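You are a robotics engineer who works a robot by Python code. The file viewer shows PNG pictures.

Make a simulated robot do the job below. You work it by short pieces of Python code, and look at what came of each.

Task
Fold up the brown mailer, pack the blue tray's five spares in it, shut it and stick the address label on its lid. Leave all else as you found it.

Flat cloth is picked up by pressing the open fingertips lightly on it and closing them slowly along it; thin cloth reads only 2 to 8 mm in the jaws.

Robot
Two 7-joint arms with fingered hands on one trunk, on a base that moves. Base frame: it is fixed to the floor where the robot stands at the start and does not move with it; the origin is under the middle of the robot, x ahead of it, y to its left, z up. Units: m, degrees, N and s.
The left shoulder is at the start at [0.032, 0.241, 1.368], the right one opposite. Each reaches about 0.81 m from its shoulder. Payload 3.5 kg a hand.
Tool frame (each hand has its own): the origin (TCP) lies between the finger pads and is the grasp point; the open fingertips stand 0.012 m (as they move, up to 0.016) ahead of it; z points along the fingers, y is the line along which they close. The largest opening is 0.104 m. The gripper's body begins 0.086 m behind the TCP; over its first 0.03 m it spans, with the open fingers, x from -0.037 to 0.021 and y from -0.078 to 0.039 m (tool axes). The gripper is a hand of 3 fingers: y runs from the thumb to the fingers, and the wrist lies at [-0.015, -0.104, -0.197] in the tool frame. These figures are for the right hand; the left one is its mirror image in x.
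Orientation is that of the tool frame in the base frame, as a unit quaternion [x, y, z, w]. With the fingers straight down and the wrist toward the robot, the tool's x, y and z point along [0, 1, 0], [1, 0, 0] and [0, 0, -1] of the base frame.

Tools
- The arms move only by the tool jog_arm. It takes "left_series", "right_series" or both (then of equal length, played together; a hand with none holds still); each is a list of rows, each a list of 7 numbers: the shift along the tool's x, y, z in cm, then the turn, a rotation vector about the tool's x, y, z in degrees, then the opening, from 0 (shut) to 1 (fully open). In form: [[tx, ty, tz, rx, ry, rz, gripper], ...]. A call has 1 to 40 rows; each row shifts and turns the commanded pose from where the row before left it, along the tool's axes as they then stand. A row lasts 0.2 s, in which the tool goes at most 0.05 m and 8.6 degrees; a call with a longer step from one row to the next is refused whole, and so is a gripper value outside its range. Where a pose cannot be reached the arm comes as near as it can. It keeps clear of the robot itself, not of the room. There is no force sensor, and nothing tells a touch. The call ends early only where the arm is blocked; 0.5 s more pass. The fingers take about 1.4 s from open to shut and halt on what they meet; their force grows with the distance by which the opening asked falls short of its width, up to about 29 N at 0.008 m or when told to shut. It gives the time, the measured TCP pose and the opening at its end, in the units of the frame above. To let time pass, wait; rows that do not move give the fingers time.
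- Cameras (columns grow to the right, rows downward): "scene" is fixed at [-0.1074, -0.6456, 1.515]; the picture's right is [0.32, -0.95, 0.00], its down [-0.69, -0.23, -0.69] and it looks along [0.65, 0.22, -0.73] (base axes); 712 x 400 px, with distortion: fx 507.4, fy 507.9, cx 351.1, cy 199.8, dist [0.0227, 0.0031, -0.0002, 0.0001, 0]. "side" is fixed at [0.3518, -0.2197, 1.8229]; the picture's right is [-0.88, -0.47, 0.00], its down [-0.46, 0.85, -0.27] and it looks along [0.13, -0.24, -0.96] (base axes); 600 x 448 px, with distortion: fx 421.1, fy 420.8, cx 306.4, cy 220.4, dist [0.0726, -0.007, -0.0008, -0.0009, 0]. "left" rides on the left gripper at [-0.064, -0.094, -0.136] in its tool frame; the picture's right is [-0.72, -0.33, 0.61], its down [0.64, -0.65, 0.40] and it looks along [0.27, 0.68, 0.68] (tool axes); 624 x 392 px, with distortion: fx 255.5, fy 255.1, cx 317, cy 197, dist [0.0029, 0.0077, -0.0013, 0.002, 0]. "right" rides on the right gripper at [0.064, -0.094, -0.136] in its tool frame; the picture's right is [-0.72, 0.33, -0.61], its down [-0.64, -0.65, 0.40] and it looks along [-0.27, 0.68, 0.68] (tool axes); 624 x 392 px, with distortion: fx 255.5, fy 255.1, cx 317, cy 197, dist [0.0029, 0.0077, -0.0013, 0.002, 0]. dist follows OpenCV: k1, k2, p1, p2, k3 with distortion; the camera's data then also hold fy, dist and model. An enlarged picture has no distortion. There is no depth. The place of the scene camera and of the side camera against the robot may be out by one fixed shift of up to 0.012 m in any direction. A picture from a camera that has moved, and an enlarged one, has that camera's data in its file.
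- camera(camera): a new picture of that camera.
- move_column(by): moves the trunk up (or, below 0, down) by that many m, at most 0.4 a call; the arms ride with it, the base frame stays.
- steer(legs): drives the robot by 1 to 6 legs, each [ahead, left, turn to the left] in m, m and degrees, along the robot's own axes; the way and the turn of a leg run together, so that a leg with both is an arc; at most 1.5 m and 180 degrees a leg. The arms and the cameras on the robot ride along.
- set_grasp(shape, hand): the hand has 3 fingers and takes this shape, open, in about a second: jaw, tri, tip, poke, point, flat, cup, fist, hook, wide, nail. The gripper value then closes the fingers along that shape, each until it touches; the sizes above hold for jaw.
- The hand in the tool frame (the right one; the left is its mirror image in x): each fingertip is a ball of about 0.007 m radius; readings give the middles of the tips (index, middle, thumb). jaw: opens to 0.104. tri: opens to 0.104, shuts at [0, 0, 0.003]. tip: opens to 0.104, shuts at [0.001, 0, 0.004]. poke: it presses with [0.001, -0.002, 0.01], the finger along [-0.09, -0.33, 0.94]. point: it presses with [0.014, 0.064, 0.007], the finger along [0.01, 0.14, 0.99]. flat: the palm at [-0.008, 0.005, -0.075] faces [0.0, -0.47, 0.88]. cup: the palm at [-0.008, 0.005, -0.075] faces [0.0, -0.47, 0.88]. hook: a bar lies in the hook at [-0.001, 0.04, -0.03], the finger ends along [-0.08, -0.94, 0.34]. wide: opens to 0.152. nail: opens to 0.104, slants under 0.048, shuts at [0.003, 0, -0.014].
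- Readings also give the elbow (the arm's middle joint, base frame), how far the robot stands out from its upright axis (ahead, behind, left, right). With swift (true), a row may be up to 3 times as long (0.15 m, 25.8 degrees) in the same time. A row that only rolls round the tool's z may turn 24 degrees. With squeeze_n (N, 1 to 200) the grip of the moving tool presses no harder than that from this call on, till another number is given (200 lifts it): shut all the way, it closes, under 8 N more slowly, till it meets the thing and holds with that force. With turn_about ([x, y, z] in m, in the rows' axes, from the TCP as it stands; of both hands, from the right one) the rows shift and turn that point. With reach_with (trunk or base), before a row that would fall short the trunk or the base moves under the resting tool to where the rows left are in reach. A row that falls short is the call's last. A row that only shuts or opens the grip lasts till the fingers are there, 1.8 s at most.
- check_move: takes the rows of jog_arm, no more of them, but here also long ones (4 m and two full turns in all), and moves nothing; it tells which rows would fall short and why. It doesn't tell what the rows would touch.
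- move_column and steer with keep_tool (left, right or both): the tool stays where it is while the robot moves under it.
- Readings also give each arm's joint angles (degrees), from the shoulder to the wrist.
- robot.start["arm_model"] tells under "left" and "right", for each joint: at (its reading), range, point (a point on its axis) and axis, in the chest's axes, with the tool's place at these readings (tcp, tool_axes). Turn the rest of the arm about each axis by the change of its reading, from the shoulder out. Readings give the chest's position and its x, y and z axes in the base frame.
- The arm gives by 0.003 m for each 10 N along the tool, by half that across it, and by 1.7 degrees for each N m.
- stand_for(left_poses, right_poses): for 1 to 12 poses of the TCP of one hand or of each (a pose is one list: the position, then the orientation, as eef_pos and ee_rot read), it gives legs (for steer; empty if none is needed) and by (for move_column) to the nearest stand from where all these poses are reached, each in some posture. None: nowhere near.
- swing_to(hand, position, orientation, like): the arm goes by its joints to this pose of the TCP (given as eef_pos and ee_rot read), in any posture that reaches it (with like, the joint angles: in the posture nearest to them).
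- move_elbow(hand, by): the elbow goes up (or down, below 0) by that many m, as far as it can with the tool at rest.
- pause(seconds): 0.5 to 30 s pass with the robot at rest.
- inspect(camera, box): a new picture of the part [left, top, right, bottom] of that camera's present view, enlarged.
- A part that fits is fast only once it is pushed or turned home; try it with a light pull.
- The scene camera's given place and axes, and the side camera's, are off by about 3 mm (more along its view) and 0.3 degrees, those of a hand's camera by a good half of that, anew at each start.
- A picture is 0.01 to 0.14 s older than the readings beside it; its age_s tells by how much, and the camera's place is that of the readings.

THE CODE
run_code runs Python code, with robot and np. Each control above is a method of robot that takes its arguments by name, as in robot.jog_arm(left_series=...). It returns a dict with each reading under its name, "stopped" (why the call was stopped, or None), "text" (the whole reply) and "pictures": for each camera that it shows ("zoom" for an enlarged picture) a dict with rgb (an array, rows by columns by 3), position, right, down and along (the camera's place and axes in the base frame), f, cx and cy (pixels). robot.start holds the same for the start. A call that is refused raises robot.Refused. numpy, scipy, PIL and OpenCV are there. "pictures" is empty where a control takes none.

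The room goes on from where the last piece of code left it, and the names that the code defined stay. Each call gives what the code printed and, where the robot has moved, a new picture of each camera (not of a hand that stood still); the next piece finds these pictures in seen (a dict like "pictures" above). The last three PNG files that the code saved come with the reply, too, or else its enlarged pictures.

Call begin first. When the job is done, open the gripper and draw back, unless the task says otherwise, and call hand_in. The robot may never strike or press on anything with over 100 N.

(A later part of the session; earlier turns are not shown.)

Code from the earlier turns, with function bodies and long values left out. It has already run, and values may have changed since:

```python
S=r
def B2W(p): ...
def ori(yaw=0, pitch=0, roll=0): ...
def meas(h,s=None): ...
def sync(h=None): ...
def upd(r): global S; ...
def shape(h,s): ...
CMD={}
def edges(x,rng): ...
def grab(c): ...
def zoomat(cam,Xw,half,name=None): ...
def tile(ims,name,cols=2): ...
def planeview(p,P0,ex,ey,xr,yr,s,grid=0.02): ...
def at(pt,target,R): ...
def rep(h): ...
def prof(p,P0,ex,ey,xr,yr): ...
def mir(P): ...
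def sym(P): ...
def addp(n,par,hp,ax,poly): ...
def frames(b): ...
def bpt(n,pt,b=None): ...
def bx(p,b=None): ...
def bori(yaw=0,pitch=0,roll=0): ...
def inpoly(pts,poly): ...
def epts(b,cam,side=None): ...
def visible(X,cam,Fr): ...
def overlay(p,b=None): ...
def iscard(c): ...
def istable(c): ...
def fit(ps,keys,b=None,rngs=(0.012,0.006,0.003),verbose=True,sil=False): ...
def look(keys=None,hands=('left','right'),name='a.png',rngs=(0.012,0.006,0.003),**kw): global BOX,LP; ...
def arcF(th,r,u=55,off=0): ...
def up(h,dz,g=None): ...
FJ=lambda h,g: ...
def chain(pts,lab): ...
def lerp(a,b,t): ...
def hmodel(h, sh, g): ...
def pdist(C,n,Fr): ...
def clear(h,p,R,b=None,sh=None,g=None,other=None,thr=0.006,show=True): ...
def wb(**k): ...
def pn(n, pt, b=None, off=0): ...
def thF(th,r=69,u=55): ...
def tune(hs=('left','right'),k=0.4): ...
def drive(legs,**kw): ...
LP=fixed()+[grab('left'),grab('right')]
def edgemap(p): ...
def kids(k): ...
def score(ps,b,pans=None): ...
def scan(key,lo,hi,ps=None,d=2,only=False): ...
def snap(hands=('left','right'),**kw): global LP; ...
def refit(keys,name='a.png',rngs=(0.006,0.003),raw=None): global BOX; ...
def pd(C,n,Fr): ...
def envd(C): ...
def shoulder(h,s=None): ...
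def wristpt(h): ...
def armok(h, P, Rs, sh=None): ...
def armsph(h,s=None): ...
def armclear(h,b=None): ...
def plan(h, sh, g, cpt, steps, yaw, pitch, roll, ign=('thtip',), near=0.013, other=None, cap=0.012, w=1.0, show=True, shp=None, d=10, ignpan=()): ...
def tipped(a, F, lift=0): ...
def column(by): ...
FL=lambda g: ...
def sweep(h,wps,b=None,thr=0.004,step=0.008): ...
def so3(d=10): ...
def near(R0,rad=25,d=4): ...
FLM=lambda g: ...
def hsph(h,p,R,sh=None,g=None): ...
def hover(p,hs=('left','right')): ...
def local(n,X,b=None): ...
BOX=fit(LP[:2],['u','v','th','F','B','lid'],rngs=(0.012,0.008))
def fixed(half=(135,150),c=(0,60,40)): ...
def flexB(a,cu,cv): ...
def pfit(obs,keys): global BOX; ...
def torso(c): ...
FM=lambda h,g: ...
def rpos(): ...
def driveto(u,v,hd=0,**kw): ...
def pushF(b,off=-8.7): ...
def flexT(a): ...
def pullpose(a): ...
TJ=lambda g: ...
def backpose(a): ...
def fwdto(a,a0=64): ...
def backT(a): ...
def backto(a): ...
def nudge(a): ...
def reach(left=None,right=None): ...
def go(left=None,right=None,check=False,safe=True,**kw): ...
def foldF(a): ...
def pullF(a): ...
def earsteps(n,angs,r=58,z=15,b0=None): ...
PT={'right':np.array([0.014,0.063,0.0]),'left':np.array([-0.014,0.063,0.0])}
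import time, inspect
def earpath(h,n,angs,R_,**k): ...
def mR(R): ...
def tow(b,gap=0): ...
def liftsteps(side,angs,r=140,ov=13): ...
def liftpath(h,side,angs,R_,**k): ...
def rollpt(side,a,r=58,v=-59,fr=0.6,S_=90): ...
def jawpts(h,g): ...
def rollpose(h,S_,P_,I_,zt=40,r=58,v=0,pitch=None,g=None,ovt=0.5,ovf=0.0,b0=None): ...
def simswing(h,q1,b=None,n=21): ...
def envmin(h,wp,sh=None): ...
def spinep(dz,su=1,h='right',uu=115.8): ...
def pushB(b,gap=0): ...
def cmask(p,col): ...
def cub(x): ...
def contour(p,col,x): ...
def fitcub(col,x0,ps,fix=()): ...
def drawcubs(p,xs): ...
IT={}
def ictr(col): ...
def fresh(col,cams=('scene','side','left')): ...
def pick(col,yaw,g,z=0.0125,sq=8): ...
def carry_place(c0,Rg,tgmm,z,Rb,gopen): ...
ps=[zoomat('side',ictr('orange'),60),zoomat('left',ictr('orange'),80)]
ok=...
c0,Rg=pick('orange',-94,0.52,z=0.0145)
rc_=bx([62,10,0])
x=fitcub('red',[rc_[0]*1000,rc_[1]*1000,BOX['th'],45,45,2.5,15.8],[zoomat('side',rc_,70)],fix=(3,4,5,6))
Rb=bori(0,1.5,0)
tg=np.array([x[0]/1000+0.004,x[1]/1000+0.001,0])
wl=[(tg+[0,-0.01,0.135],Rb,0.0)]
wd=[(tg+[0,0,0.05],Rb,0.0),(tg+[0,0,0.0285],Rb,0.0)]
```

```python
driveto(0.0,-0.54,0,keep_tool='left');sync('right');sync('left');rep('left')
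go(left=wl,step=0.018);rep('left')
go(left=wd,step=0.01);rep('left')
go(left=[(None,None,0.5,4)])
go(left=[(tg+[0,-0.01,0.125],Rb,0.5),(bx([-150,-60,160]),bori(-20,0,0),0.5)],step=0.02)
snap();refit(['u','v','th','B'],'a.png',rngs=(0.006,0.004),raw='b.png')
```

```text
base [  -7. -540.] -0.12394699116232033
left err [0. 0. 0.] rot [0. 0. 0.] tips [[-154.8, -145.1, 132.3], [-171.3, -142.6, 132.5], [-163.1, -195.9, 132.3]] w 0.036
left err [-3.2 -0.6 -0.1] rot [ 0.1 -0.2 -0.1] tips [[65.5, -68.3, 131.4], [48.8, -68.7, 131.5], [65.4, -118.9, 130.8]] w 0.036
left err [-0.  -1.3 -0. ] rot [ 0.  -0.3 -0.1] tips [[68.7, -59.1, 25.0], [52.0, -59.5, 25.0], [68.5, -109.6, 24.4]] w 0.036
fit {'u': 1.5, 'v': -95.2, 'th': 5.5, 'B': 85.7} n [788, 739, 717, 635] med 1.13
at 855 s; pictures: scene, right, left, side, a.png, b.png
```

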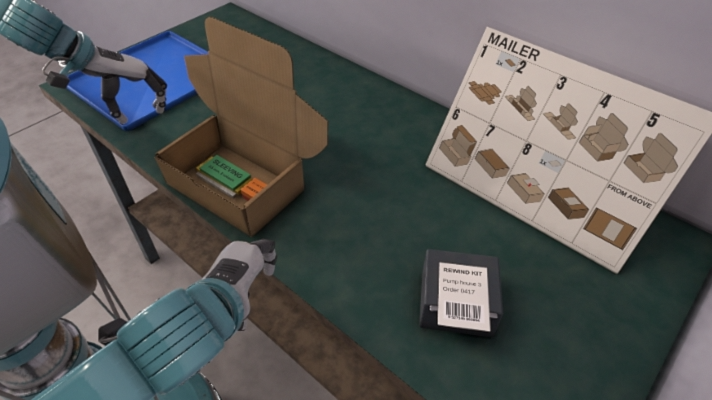

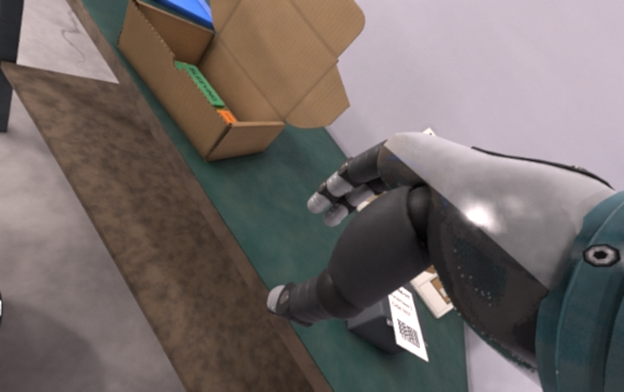

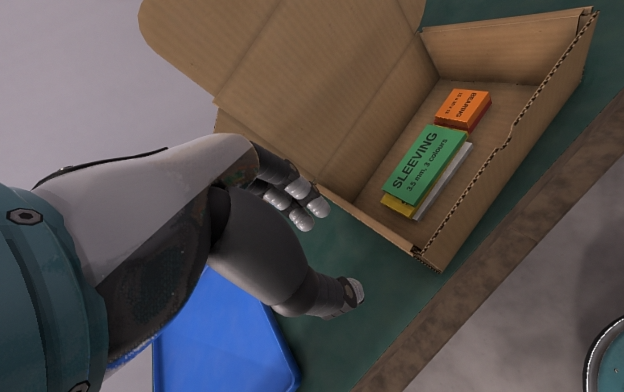

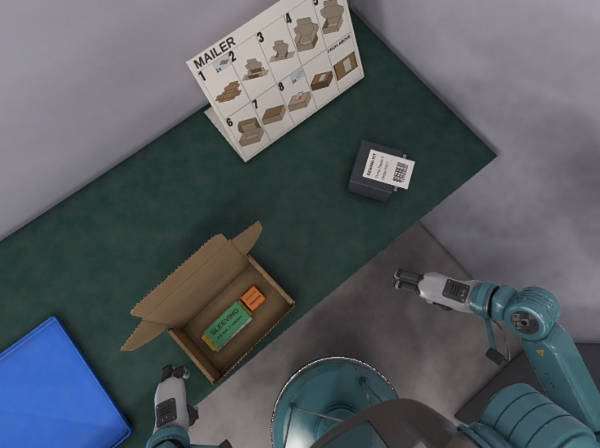

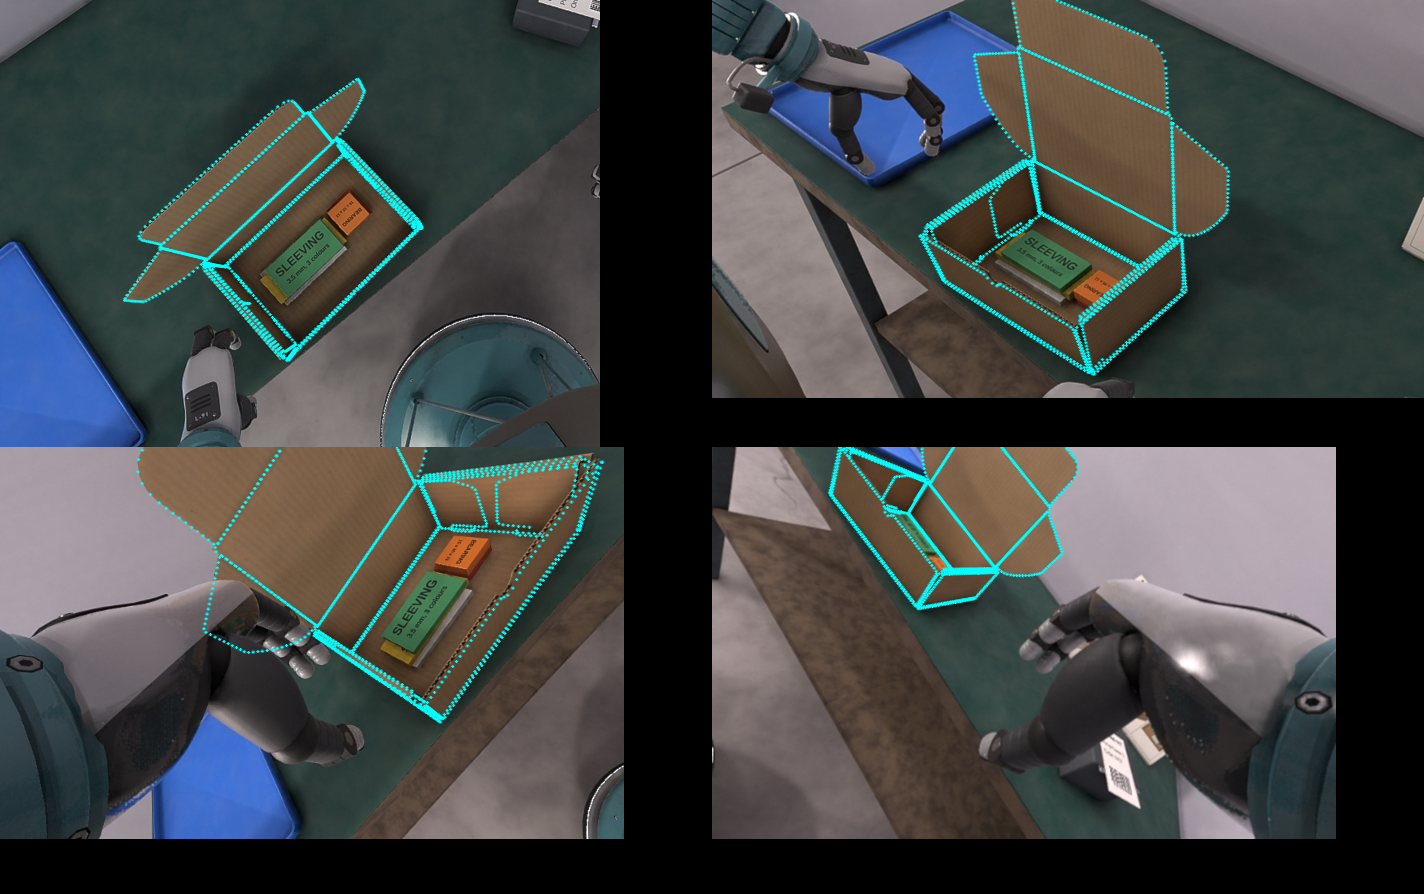

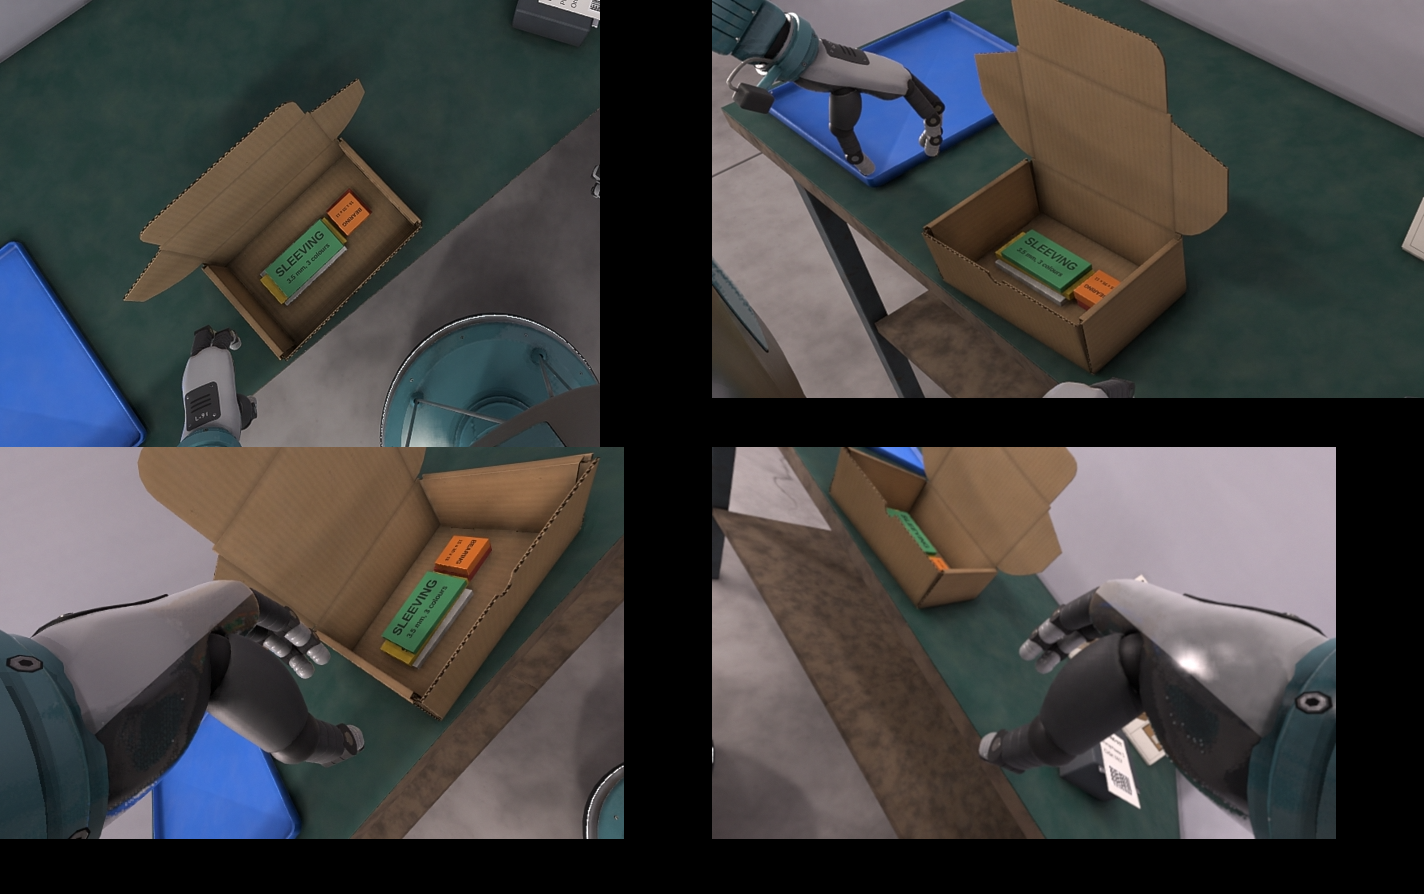

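```python
print(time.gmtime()[3:6])
BOX['F']=87;refit(['u','v','th','B','F','lid','WL','WR','tuck'],'a.png',rngs=(0.004,0.003))
def wingsteps(side,angs,r=52,s=92,b0=None):
    su=1 if side=='R' else -1;out=[]
    for a in angs:
        b=dict(b0 or BOX);b['W'+side]=a;out.append((b,pn('W'+side,(su*(109.3+r),157+s),b,-8.7)))
    return out
def tuckgrip(h,u,r=25,b=None,dz=0):
    b=b or BOX;th=b['B']+b['lid']+b['tuck']-90
    R_=ori(b['th'],th,0);return pn('tuck',(u,306.2+r+dz),b,0)-R_@np.array([0,-0.0005,0.003]),R_
pA,RA=tuckgrip('left',45);print(np.round(pA*1000),clear('left',pA,RA,g=0.3,thr=0.012,show=False))
C2,r2,_=hsph('left',pA,RA,'jaw',0.1)
shp=shoulder('right')+[0,0,0.08]
path=plan('right','point',1,PT['right'],wingsteps('R',(-10,0,25,50,75,97)),(-20,60),(-30,30),(-70,0),other=(C2[::2],r2[::2]),shp=shp)
Rw=bori(0,-20,-50)
path=plan('right','point',1,PT['right'],wingsteps('R',(-10,0,25,50,75,97)),Rs=np.array([Rw]),other=(C2[::2],r2[::2]),shp=shp)
```

```text
(3, 40, 10)
fit {'u': 1.4, 'v': -96.0, 'th': 5.5, 'B': 85.2, 'F': 87.6, 'lid': 0.1, 'WL': 4.2, 'WR': 0.2, 'tuck': 2.0} n [823, 735, 713, 642] med 1.04
[ 37.   5. 257.] []
[ 30 -20 -20] viol 1.3 arm 30 [149.  27. 171.] [('WR', 'ixtip', 0.2)]
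[ 30 -10 -40] viol 1.1 arm 18 [152.  18. 172.] [('WR', 'ixtip', 0.2)]
[ 30 -10 -40] viol 0.1 arm 30 [153.  -4. 174.] [('WR', 'ixtip', 0.2)]
[ 30 -10 -40] viol 0.0 arm 30 [145. -25. 175.] [('WR', 'ixtip', 0.2)]
[ 30 -10 -40] viol 0.0 arm 30 [128. -41. 176.] [('WR', 'ixtip', 0.2)]
[ 30 -10 -40] viol 0.0 arm 30 [109. -47. 177.] [('WR', 'ixtip', 0.2)]
[-0.68 -0.41 -0.6  -0.35  0.91 -0.22] viol 6.2 arm 28 [149.  27. 171.] [('WR', 'ix1', -3.4)]
[-0.68 -0.41 -0.6  -0.35  0.91 -0.22] viol 2.4 arm 30 [152.  18. 172.] [('WR', 'ix1', -0.1)]
[-0.68 -0.41 -0.6  -0.35  0.91 -0.22] viol 0.6 arm 30 [153.  -4. 174.] [('WR', 'ixtip', 0.2)]
[-0.68 -0.41 -0.6  -0.35  0.91 -0.22] viol 0.0 arm 30 [145. -25. 175.] [('WR', 'ixtip', 0.2)]
[-0.68 -0.41 -0.6  -0.35  0.91 -0.22] viol 0.0 arm 30 [128. -41. 176.] [('WR', 'ixtip', 0.2)]
[-0.68 -0.41 -0.6  -0.35  0.91 -0.22] viol 0.0 arm 30 [109. -47. 177.] [('WR', 'ixtip', 0.2)]
at 855 s; pictures: a.png
```

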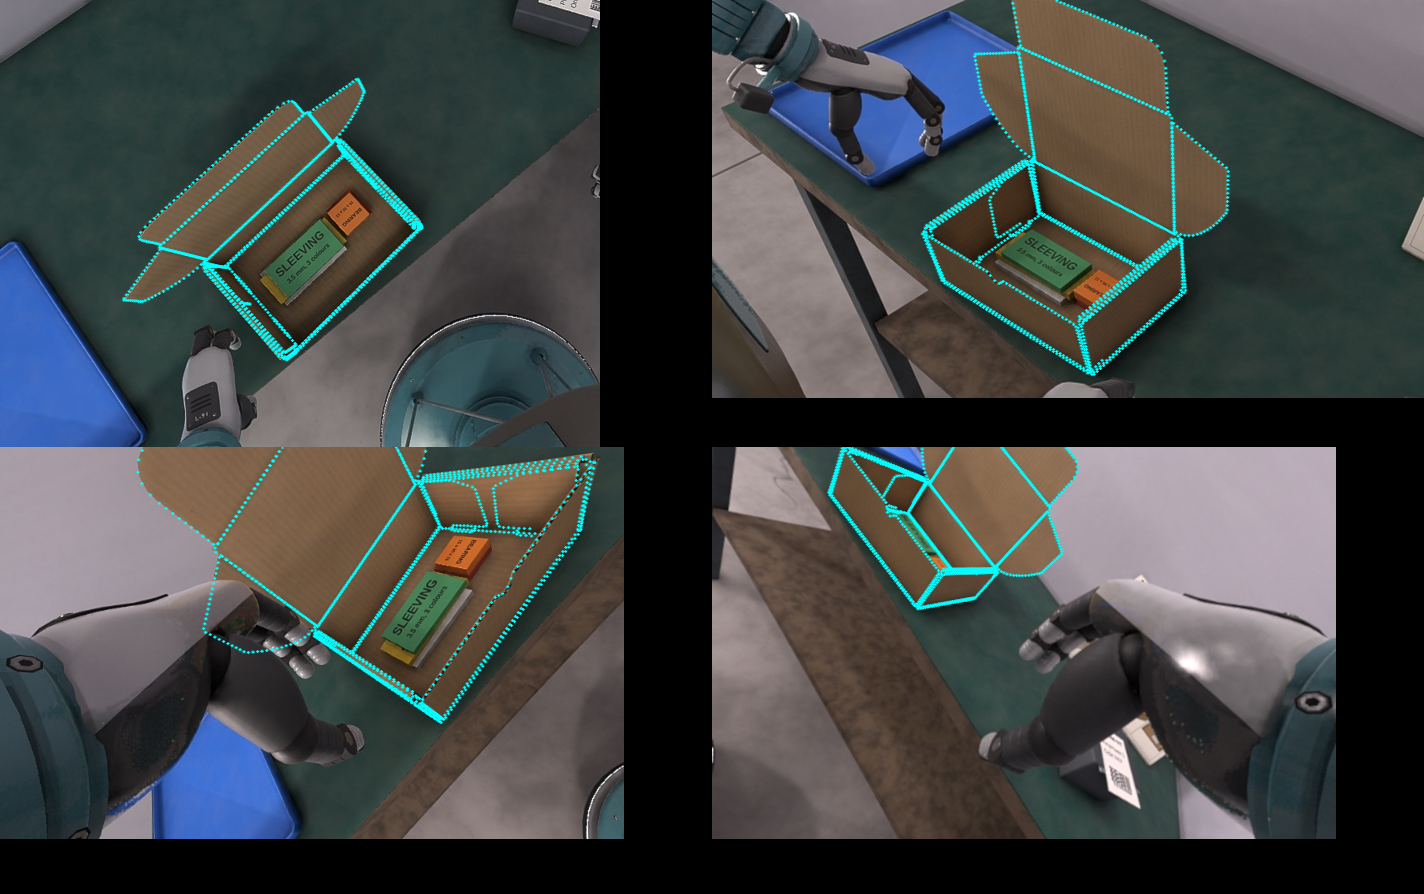

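```python
upd(robot.move_column(by=0.08,keep_tool='both'));sync('left');sync('right');print(shoulder('right'))
shape('right','point')
Rw=ori(30,-10,-40)
upA=-RA[:,2]
wl=[(np.array([-0.10,-0.13,0.30]),ori(-10,0,0),0.4),(np.array([0.03,-0.07,0.35]),RA,0.4),(pA+upA*0.085,RA,0.4),(pA,RA,0.4)]
st0=wingsteps('R',(-12,))[0][1]
wr=[(at(PT['right'],[0.28,-0.10,0.18],Rw),Rw,1),(at(PT['right'],[0.25,0.05,0.19],Rw),Rw,1),(at(PT['right'],st0+[0.004,0.006,0.0],Rw),Rw,1)]
sweep('left',wl,thr=0.015);sweep('right',wr,thr=0.015);print(envmin('right',wr))
go(left=wl,right=wr,check=True,step=0.045,astep=8.4)
go(left=wl[:3],right=wr[:2],step=0.025);tune('left')
go(left=wl[3:],right=wr[2:],step=0.012);tune('left');tune('right');rep('left');rep('right')
snap();refit(['u','v','th','B'],'a.png',rngs=(0.004,0.003))
```

```text
[ 0.2402 -0.5064  0.575 ]
sweep {}
sweep {('WR', 'th'): (2.0, [199, -10, 170])}
113
['right hand would fall short: row 7, 8, 9 (row 7: the arm is stretched; short by 0.044 m and 0.0 degrees; another posture of the arm reaches the last pose; with reach_with the robot looks for a place from which the rows are in reach)']
Traceback (most recent call last):
  File "code154", line 10, in <module>
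    go(left=wl[:3],right=wr[:2],step=0.025);tune('left')
    ~~^^^^^^^^^^^^^^^^^^^^^^^^^^^^^^^^^^^^^
  File "code76", line 14, in go
    if not ok: raise RuntimeError('would fall short: '+' | '.join(l for l in t.split('\n') if 'fingertips' not in l))
               ^^^^^^^^^^^^^^^^^^^^^^^^^^^^^^^^^^^^^^^^^^^^^^^^^^^^^^^^^^^^^^^^^^^^^^^^^^^^^^^^^^^^^^^^^^^^^^^^^^^^^^
RuntimeError: would fall short: right hand would fall short: row 7, 8 (row 7: the arm is stretched; short by 0.044 m and 0.0 degrees; the last pose is in reach with the trunk moved by -0.2 m; with reach_with the robot looks for a place from which the rows are in reach)
at 859 s; pictures: scene, right, side
```

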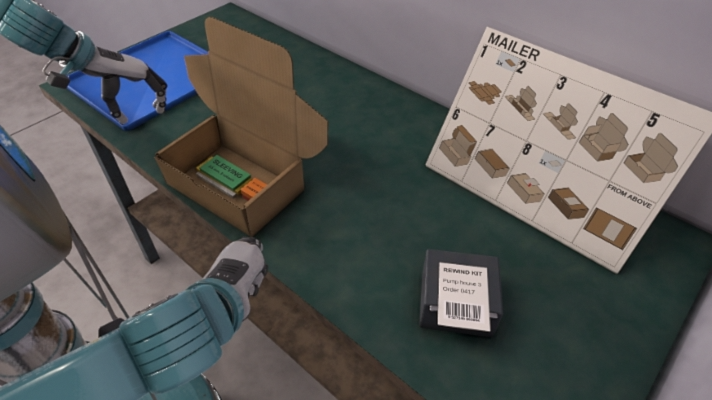

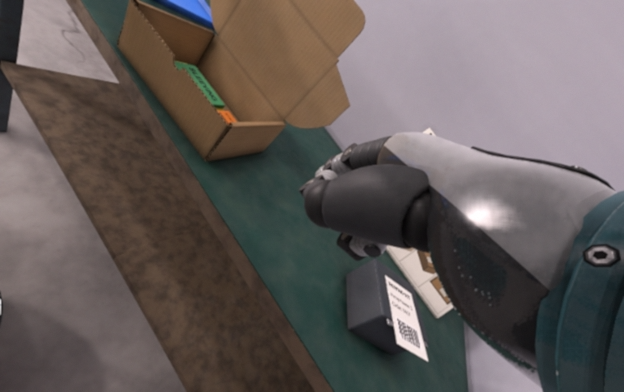

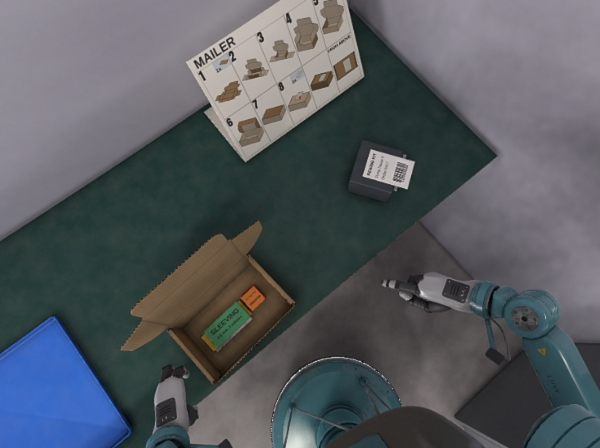

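```python
driveto(0.01,-0.475,0,keep_tool='left');sync('right');sync('left')
wr=[(at(PT['right'],[0.28,-0.10,0.19],Rw),Rw,1),(at(PT['right'],[0.235,0.035,0.19],Rw),Rw,1),(at(PT['right'],st0+[0.010,0.008,0.0],Rw),Rw,1)]
sweep('left',wl,thr=0.015);sweep('right',wr,thr=0.015)
go(left=wl[:3],right=wr[:2],step=0.025);tune('left')
go(left=wl[3:],right=wr[2:],step=0.012);tune('left');tune('right');rep('left');rep('right')
snap();refit(['u','v','th','B'],'a.png',rngs=(0.004,0.003))
```

```text
base [  15. -481.] -0.22394699116232175
sweep {}
sweep {('WR', 'th'): (8.2, [205, -8, 170])}
left err [ 0.7  1.1 -0. ] rot [ 0.1 -0.1  0.1] tips [[41.3, 35.1, 251.9], [24.2, 33.9, 252.3], [39.5, -21.6, 254.9]] w 0.0419
right err [-1.9  0.5  0.2] rot [0.1 0.1 0. ] tips [[156.8, 38.0, 171.1], [238.7, 17.3, 207.7], [184.6, 23.4, 197.2]] w 0.0963
fit {'u': 1.2, 'v': -96.2, 'th': 5.3, 'B': 85.2} n [626, 142, 415, 768] med 1.08
at 867 s; pictures: scene, right, left, side, a.png
```

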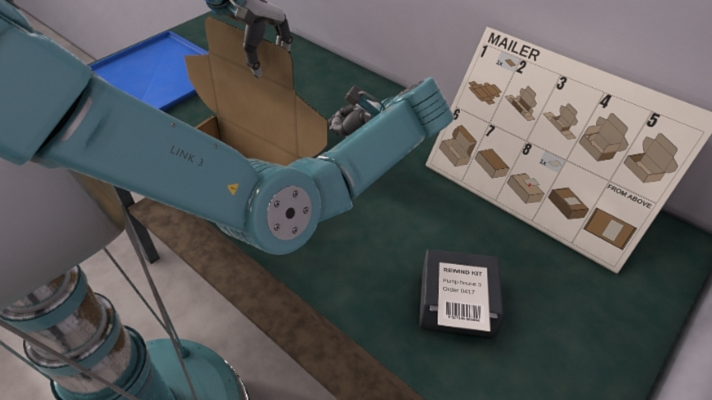

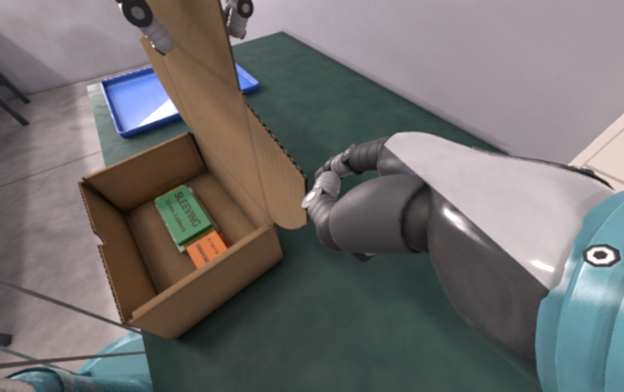

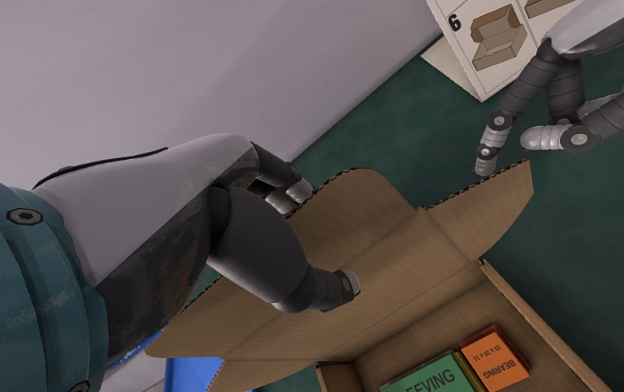

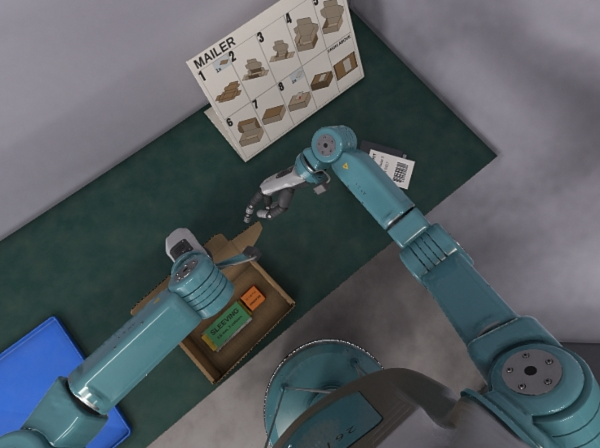

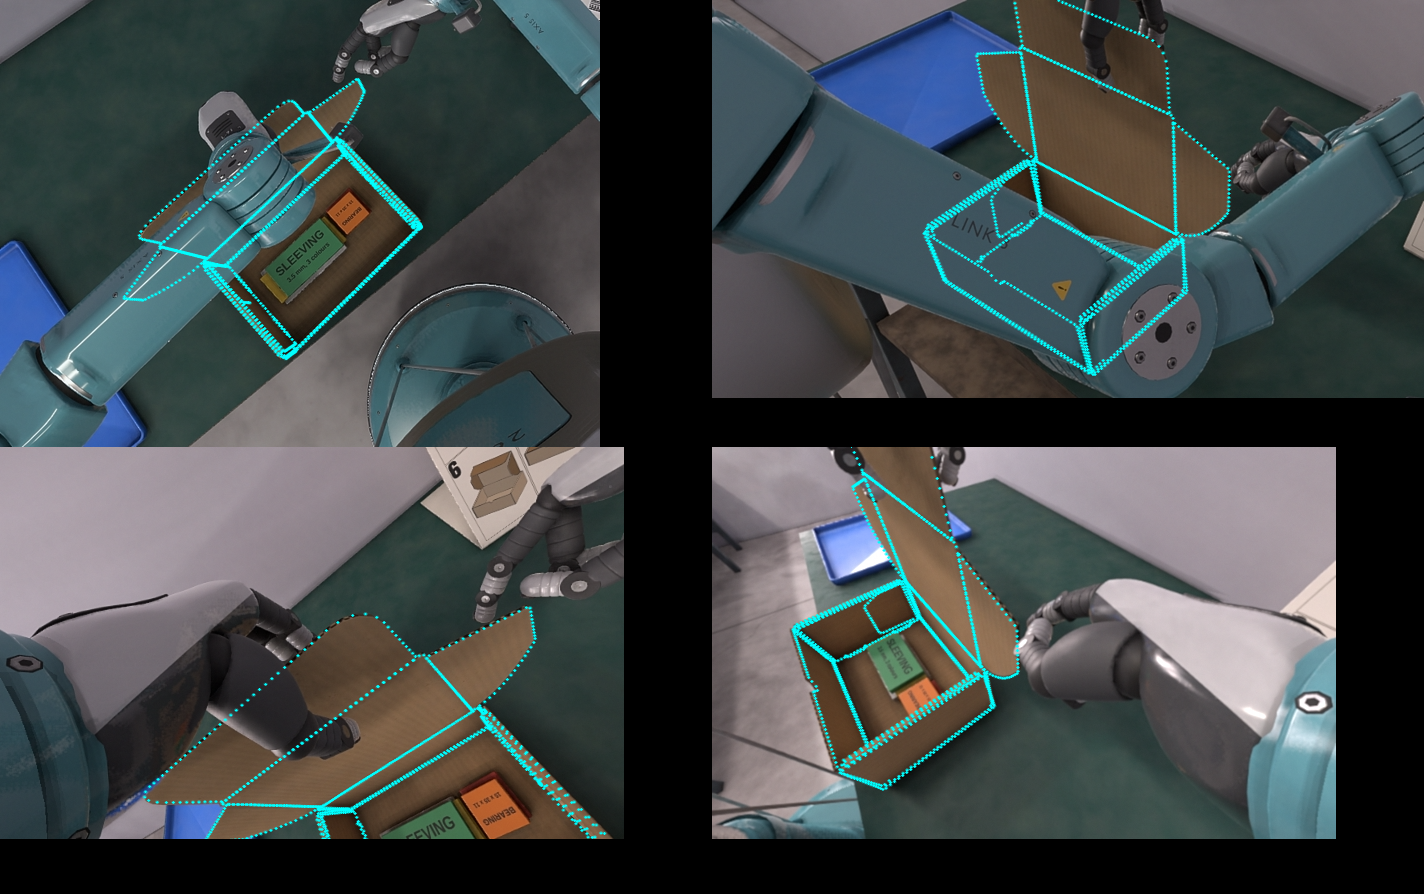

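```python
go(left=[(None,None,0.0,1)],squeeze_n=29);rep('left')
go(left=[(CMD['left'][0]-upA*0.0025,None,0.0,2)]);rep('left')
def wingpath(h,side,angs,R_,**k): return [(at(PT[h],p,R_),R_,1) for b,p in wingsteps(side,angs,**k)]
go(right=wingpath('right','R',(-5,0,12,25,38,50),Rw),step=0.008);rep('right');rep('left')
BOX['WR']=45;snap();scan('WR',20,60);refit(['u','v','th','B','lid','WR','tuck'],'a.png',rngs=(0.005,0.003))
```

```text
left err [ 0.4  1.  -0.4] rot [ 0.1 -0.1  0.1] tips [[43.4, 9.7, 253.4], [26.0, 8.9, 253.5], [38.9, -3.1, 254.1]] w 0.0001
left err [-0.4  0.4  1.4] rot [ 0.1 -0.1  0.1] tips [[42.6, 9.1, 252.7], [29.6, 8.5, 253.9], [37.8, -3.4, 254.8]] w 0.0001
right err [ 0.2 -0.3 -0.7] rot [ 0.1  0.1 -0.3] tips [[147.1, -27.0, 174.2], [228.4, -46.6, 211.2], [174.9, -41.5, 202.3]] w 0.0963
left err [ 0.4  0.1 -0.6] rot [-0.1 -0.1 -0.1] tips [[44.2, 7.9, 250.3], [22.6, 8.5, 250.1], [37.6, -3.8, 252.4]] w 0.0001
scan WR 56.0 peak 4.1 med 2.7
fit {'u': -1.0, 'v': -97.0, 'th': 4.9, 'B': 85.1, 'lid': 2.4, 'WR': 50.8, 'tuck': -5.8} n [285, 159, 282, 378] med 1.34
at 873 s; pictures: scene, right, left, side, a.png
```

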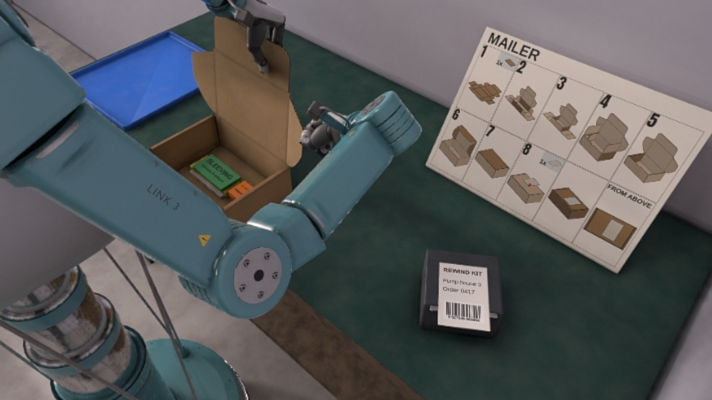

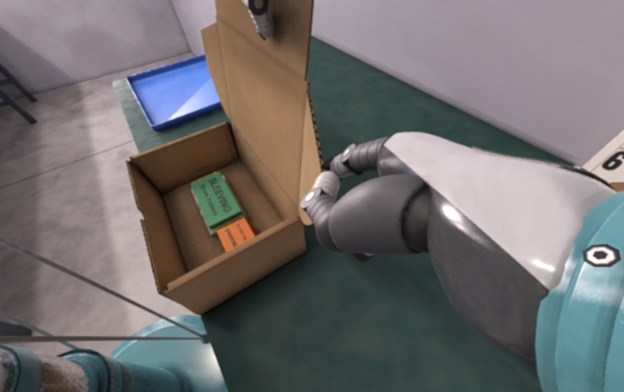

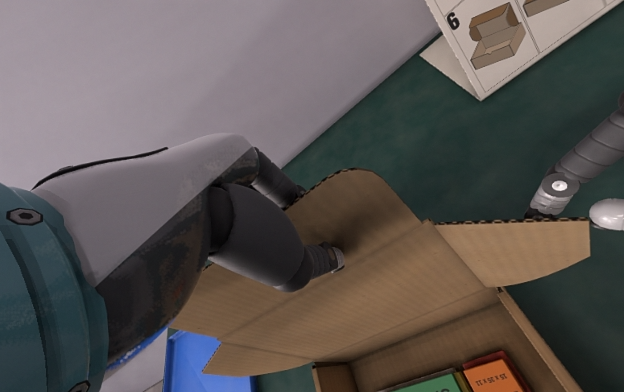

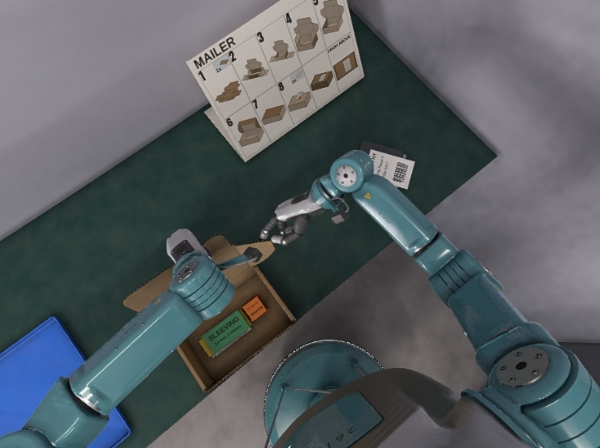

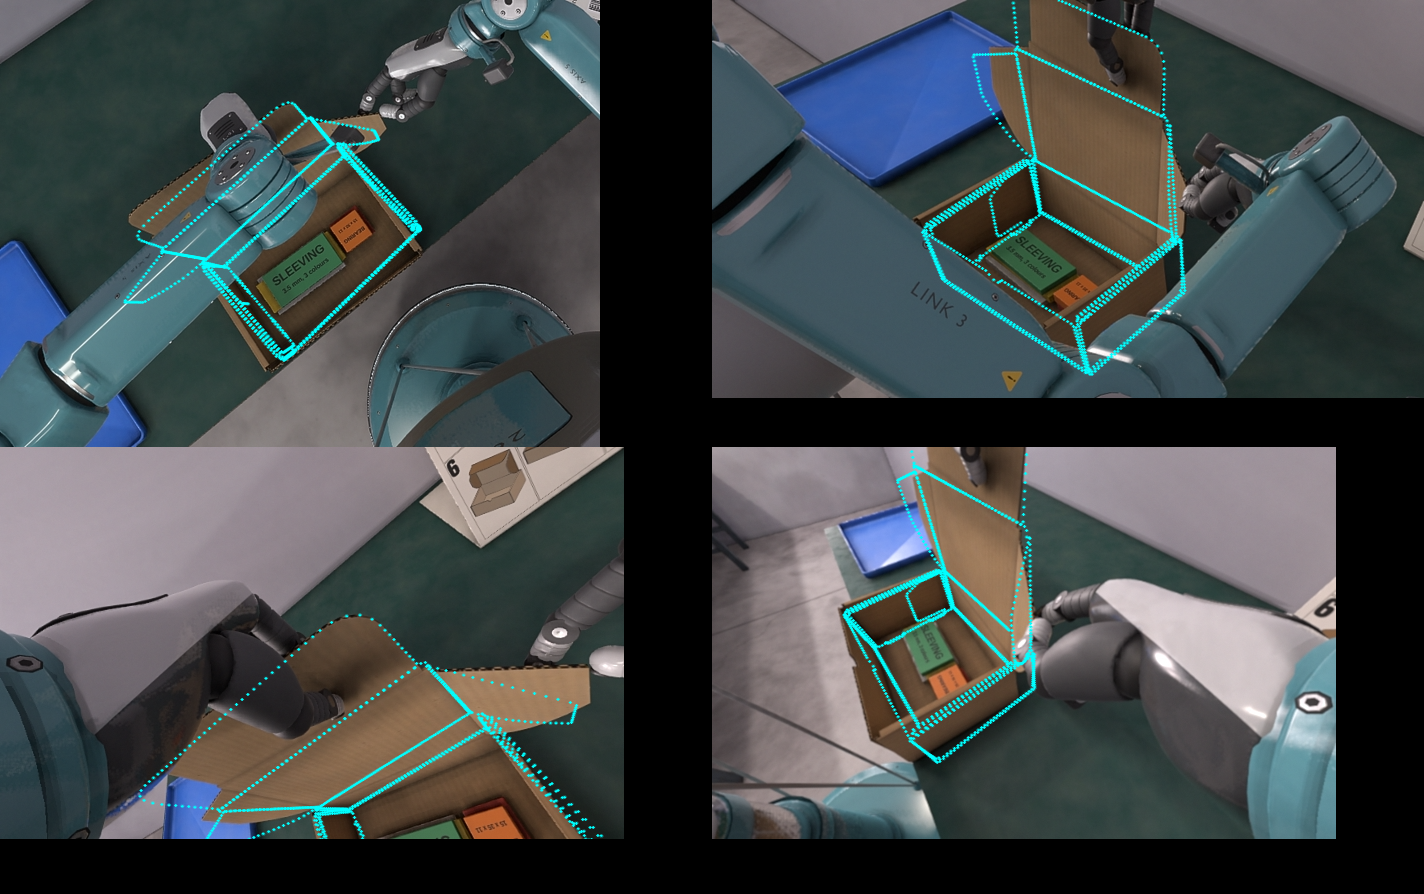

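```python
def search(keys,sig,n=60,ps=None,it=4):
    ps=ps or LP;best=dict(BOX);sb=score(ps,best);rg=np.random.default_rng(0)
    for k in range(it):
        for i in range(n):
            b=dict(best)
            for key,s_ in zip(keys,sig):
                if rg.random()<0.6: b[key]=b.get(key,0)+rg.normal()*s_*0.6**k
            s=score(ps,b)
            if s>sb: best,sb=b,s
    BOX.update(best);print('search',{k:round(BOX[k],1) for k in keys},round(sb,1))
BOX.update(u=-11.,v=-110.,th=-2.5,B=85.5,lid=-3.,tuck=0.,WR=38.,F=87.6)
search(['u','v','th','B','lid','tuck','WR'],[3,3,1.5,1.5,2,3,4])
refit(['u','v','th','B','lid','WR','tuck'],'a.png',rngs=(0.005,0.003))
```

```text
search {'u': -10.7, 'v': -111.5, 'th': -1.3, 'B': 81.9, 'lid': -0.9, 'tuck': -2.1, 'WR': 42.8} 56.5
fit {'u': -11.1, 'v': -109.6, 'th': -1.6, 'B': 85.5, 'lid': -5.0, 'WR': 43.1, 'tuck': -2.5} n [555, 493, 378, 715] med 0.86
at 873 s; pictures: a.png
```

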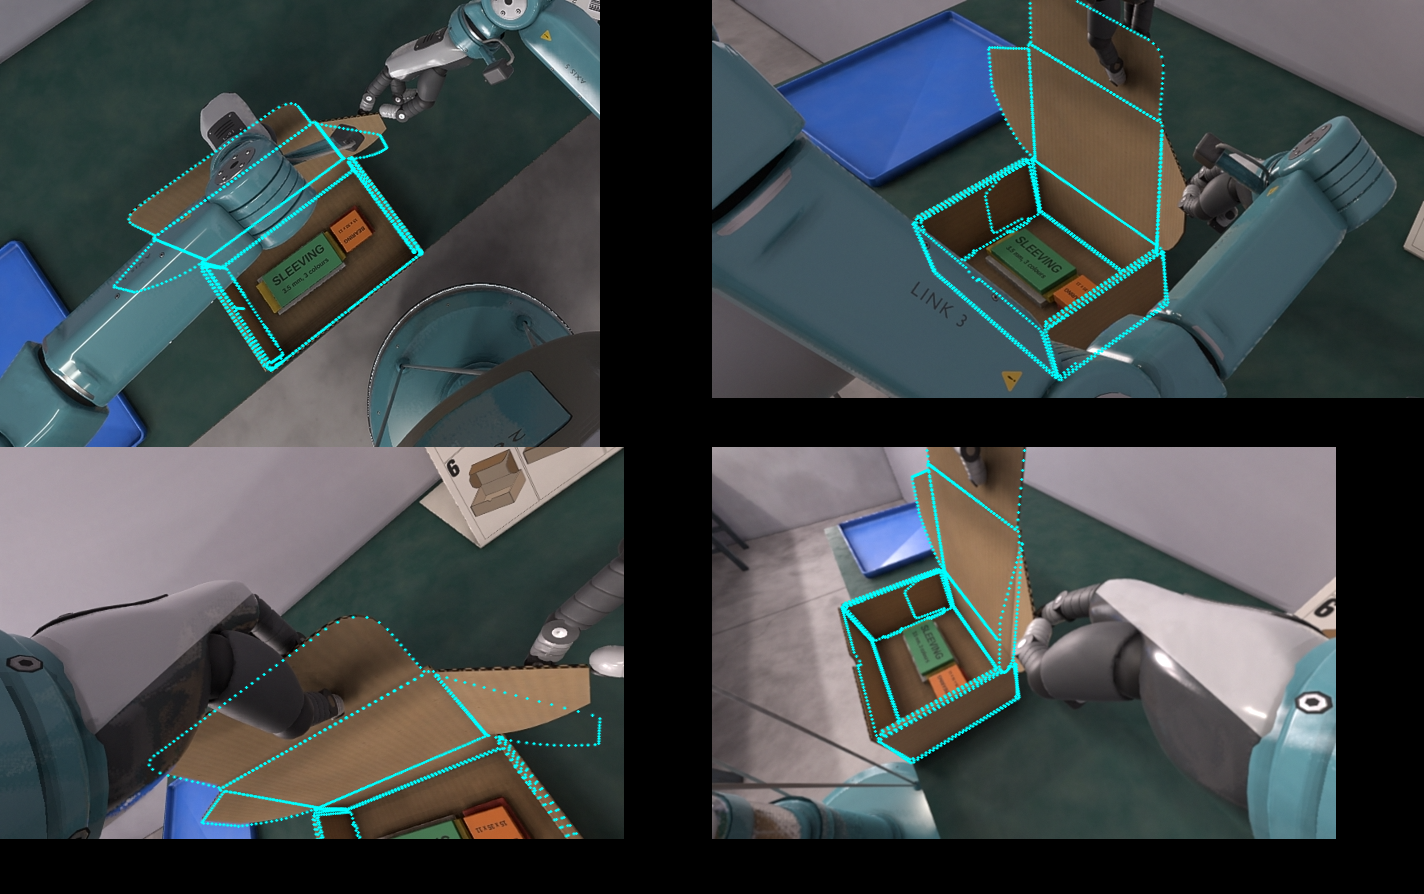

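```python
scan('WR',15,45,d=1)
go(right=wingpath('right','R',(15,0,-10),Rw),step=0.008)
snap();scan('WR',-5,30,d=1);refit(['u','v','th','B','lid','WR','tuck'],'a.png',rngs=(0.005,0.003))
pm,Rm=meas('left');loc=local('tuck',pm+Rm@[0,-0.0005,0.003]);print(loc)
```

```text
scan WR 23.0 peak 9.0 med 5.3
scan WR 6.0 peak 9.5 med 4.5
fit {'u': -10.7, 'v': -109.3, 'th': -1.6, 'B': 86.0, 'lid': -6.5, 'WR': 8.0, 'tuck': 0.1} n [568, 355, 333, 734] med 0.90
[ 45.2039 330.2685  -2.62  ]
at 874 s; pictures: scene, right, side, a.png
```

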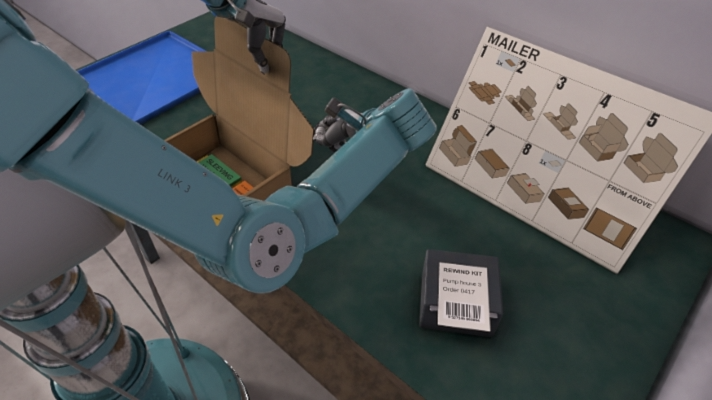

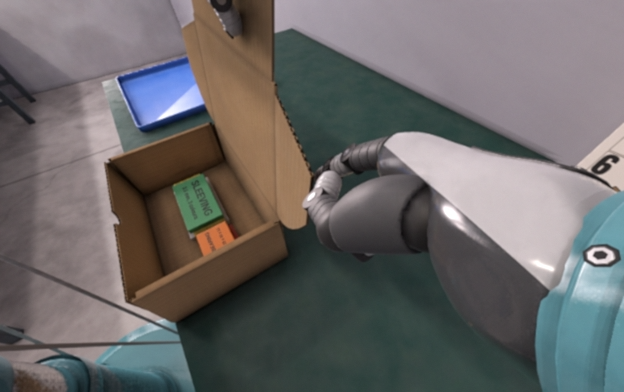

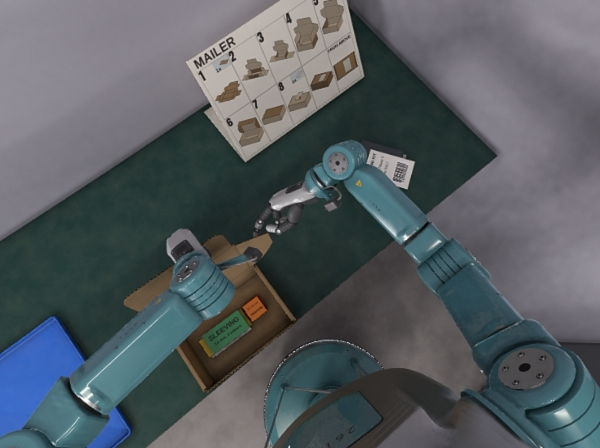

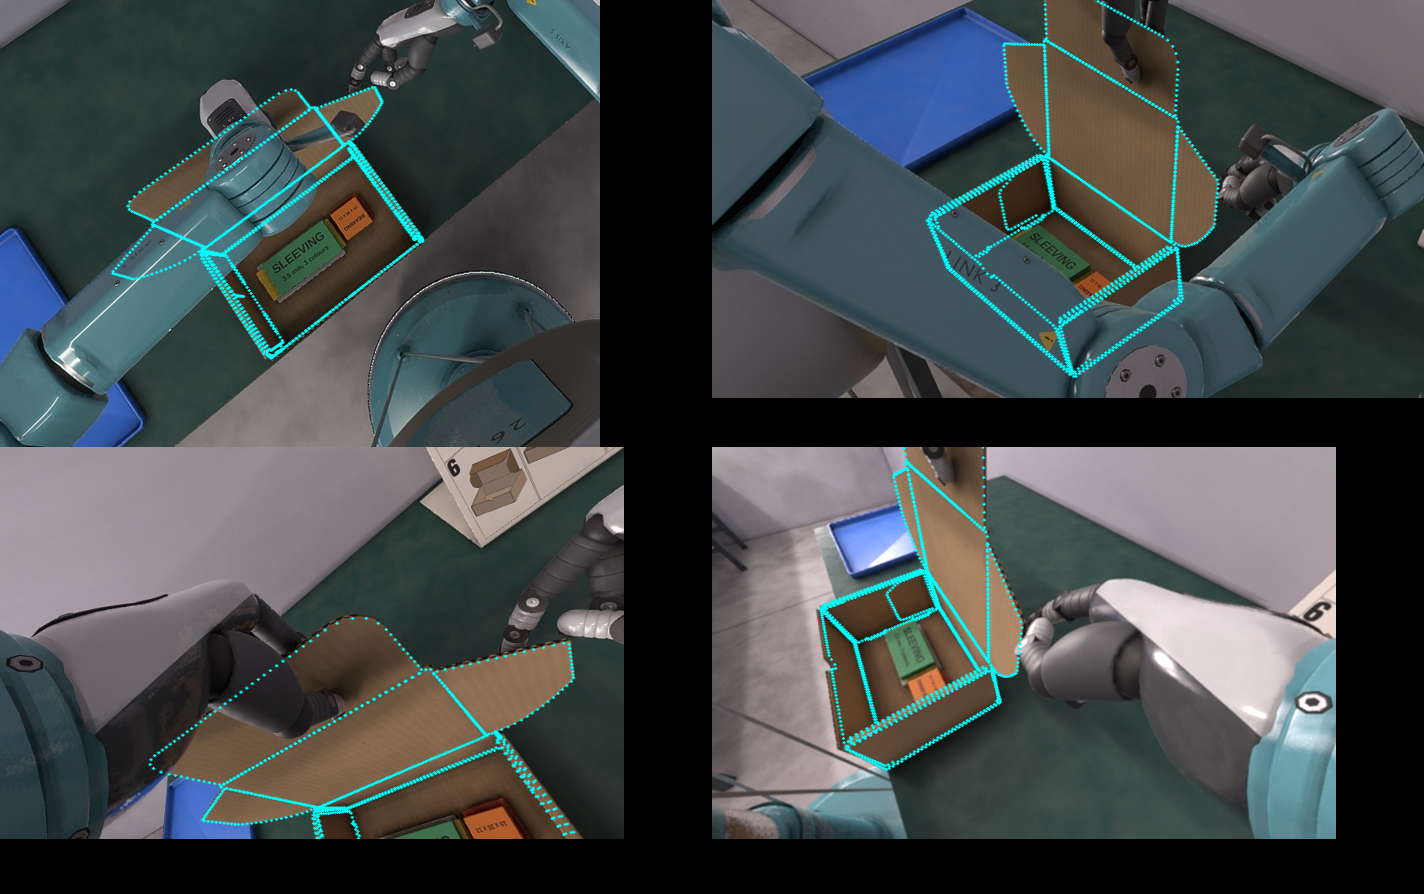

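```python
BOX.update(lid=0.,tuck=0.)
pA,RA=tuckgrip('left',45,r=24.2);upA=-RA[:,2]
go(left=[(pA+upA*0.0005,RA,0.0,4)]);rep('left')
go(left=[(pA-upA*0.0045,RA,0.0,3)]);rep('left')
snap();refit(['u','v','th','B','lid','tuck'],'a.png',rngs=(0.005,0.003))
go(right=wingpath('right','R',(0,12,25,40,55),Rw),step=0.006);rep('right');rep('left')
BOX['WR']=45;snap();scan('WR',20,65);refit(['u','v','th','B','lid','WR','tuck'],'a.png',rngs=(0.005,0.003))
```

```text
left err [ 1.2 -0.6 -1.4] rot [ 0.2 -0.2  0.2] tips [[45.2, -15.1, 251.6], [26.7, -13.4, 253.5], [37.4, -26.5, 254.3]] w 0.0001
left err [0.6 0.5 4.8] rot [ 0.3 -0.5  0.2] tips [[44.5, -14.3, 252.9], [26.0, -12.6, 254.7], [36.7, -25.7, 255.5]] w 0.0001
fit {'u': -10.7, 'v': -108.9, 'th': -1.6, 'B': 86.0, 'lid': 1.0, 'tuck': -0.5} n [495, 351, 437, 719] med 0.88
right err [ 1.1  1.  -1.2] rot [-0.1 -0.1 -0.2] tips [[138.4, -63.1, 174.1], [221.3, -83.0, 210.2], [167.5, -76.4, 200.1]] w 0.0963
left err [0.7 0.  4.8] rot [ 0.2 -0.4  0.1] tips [[44.6, -14.8, 252.9], [26.1, -13.1, 254.7], [36.8, -26.2, 255.6]] w 0.0001
scan WR 54.0 peak 8.5 med 4.0
fit {'u': -10.8, 'v': -109.1, 'th': -1.7, 'B': 85.6, 'lid': 2.3, 'WR': 53.0, 'tuck': -3.1} n [534, 661, 483, 697] med 0.93
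at 880 s; pictures: scene, right, left, side, a.png
```

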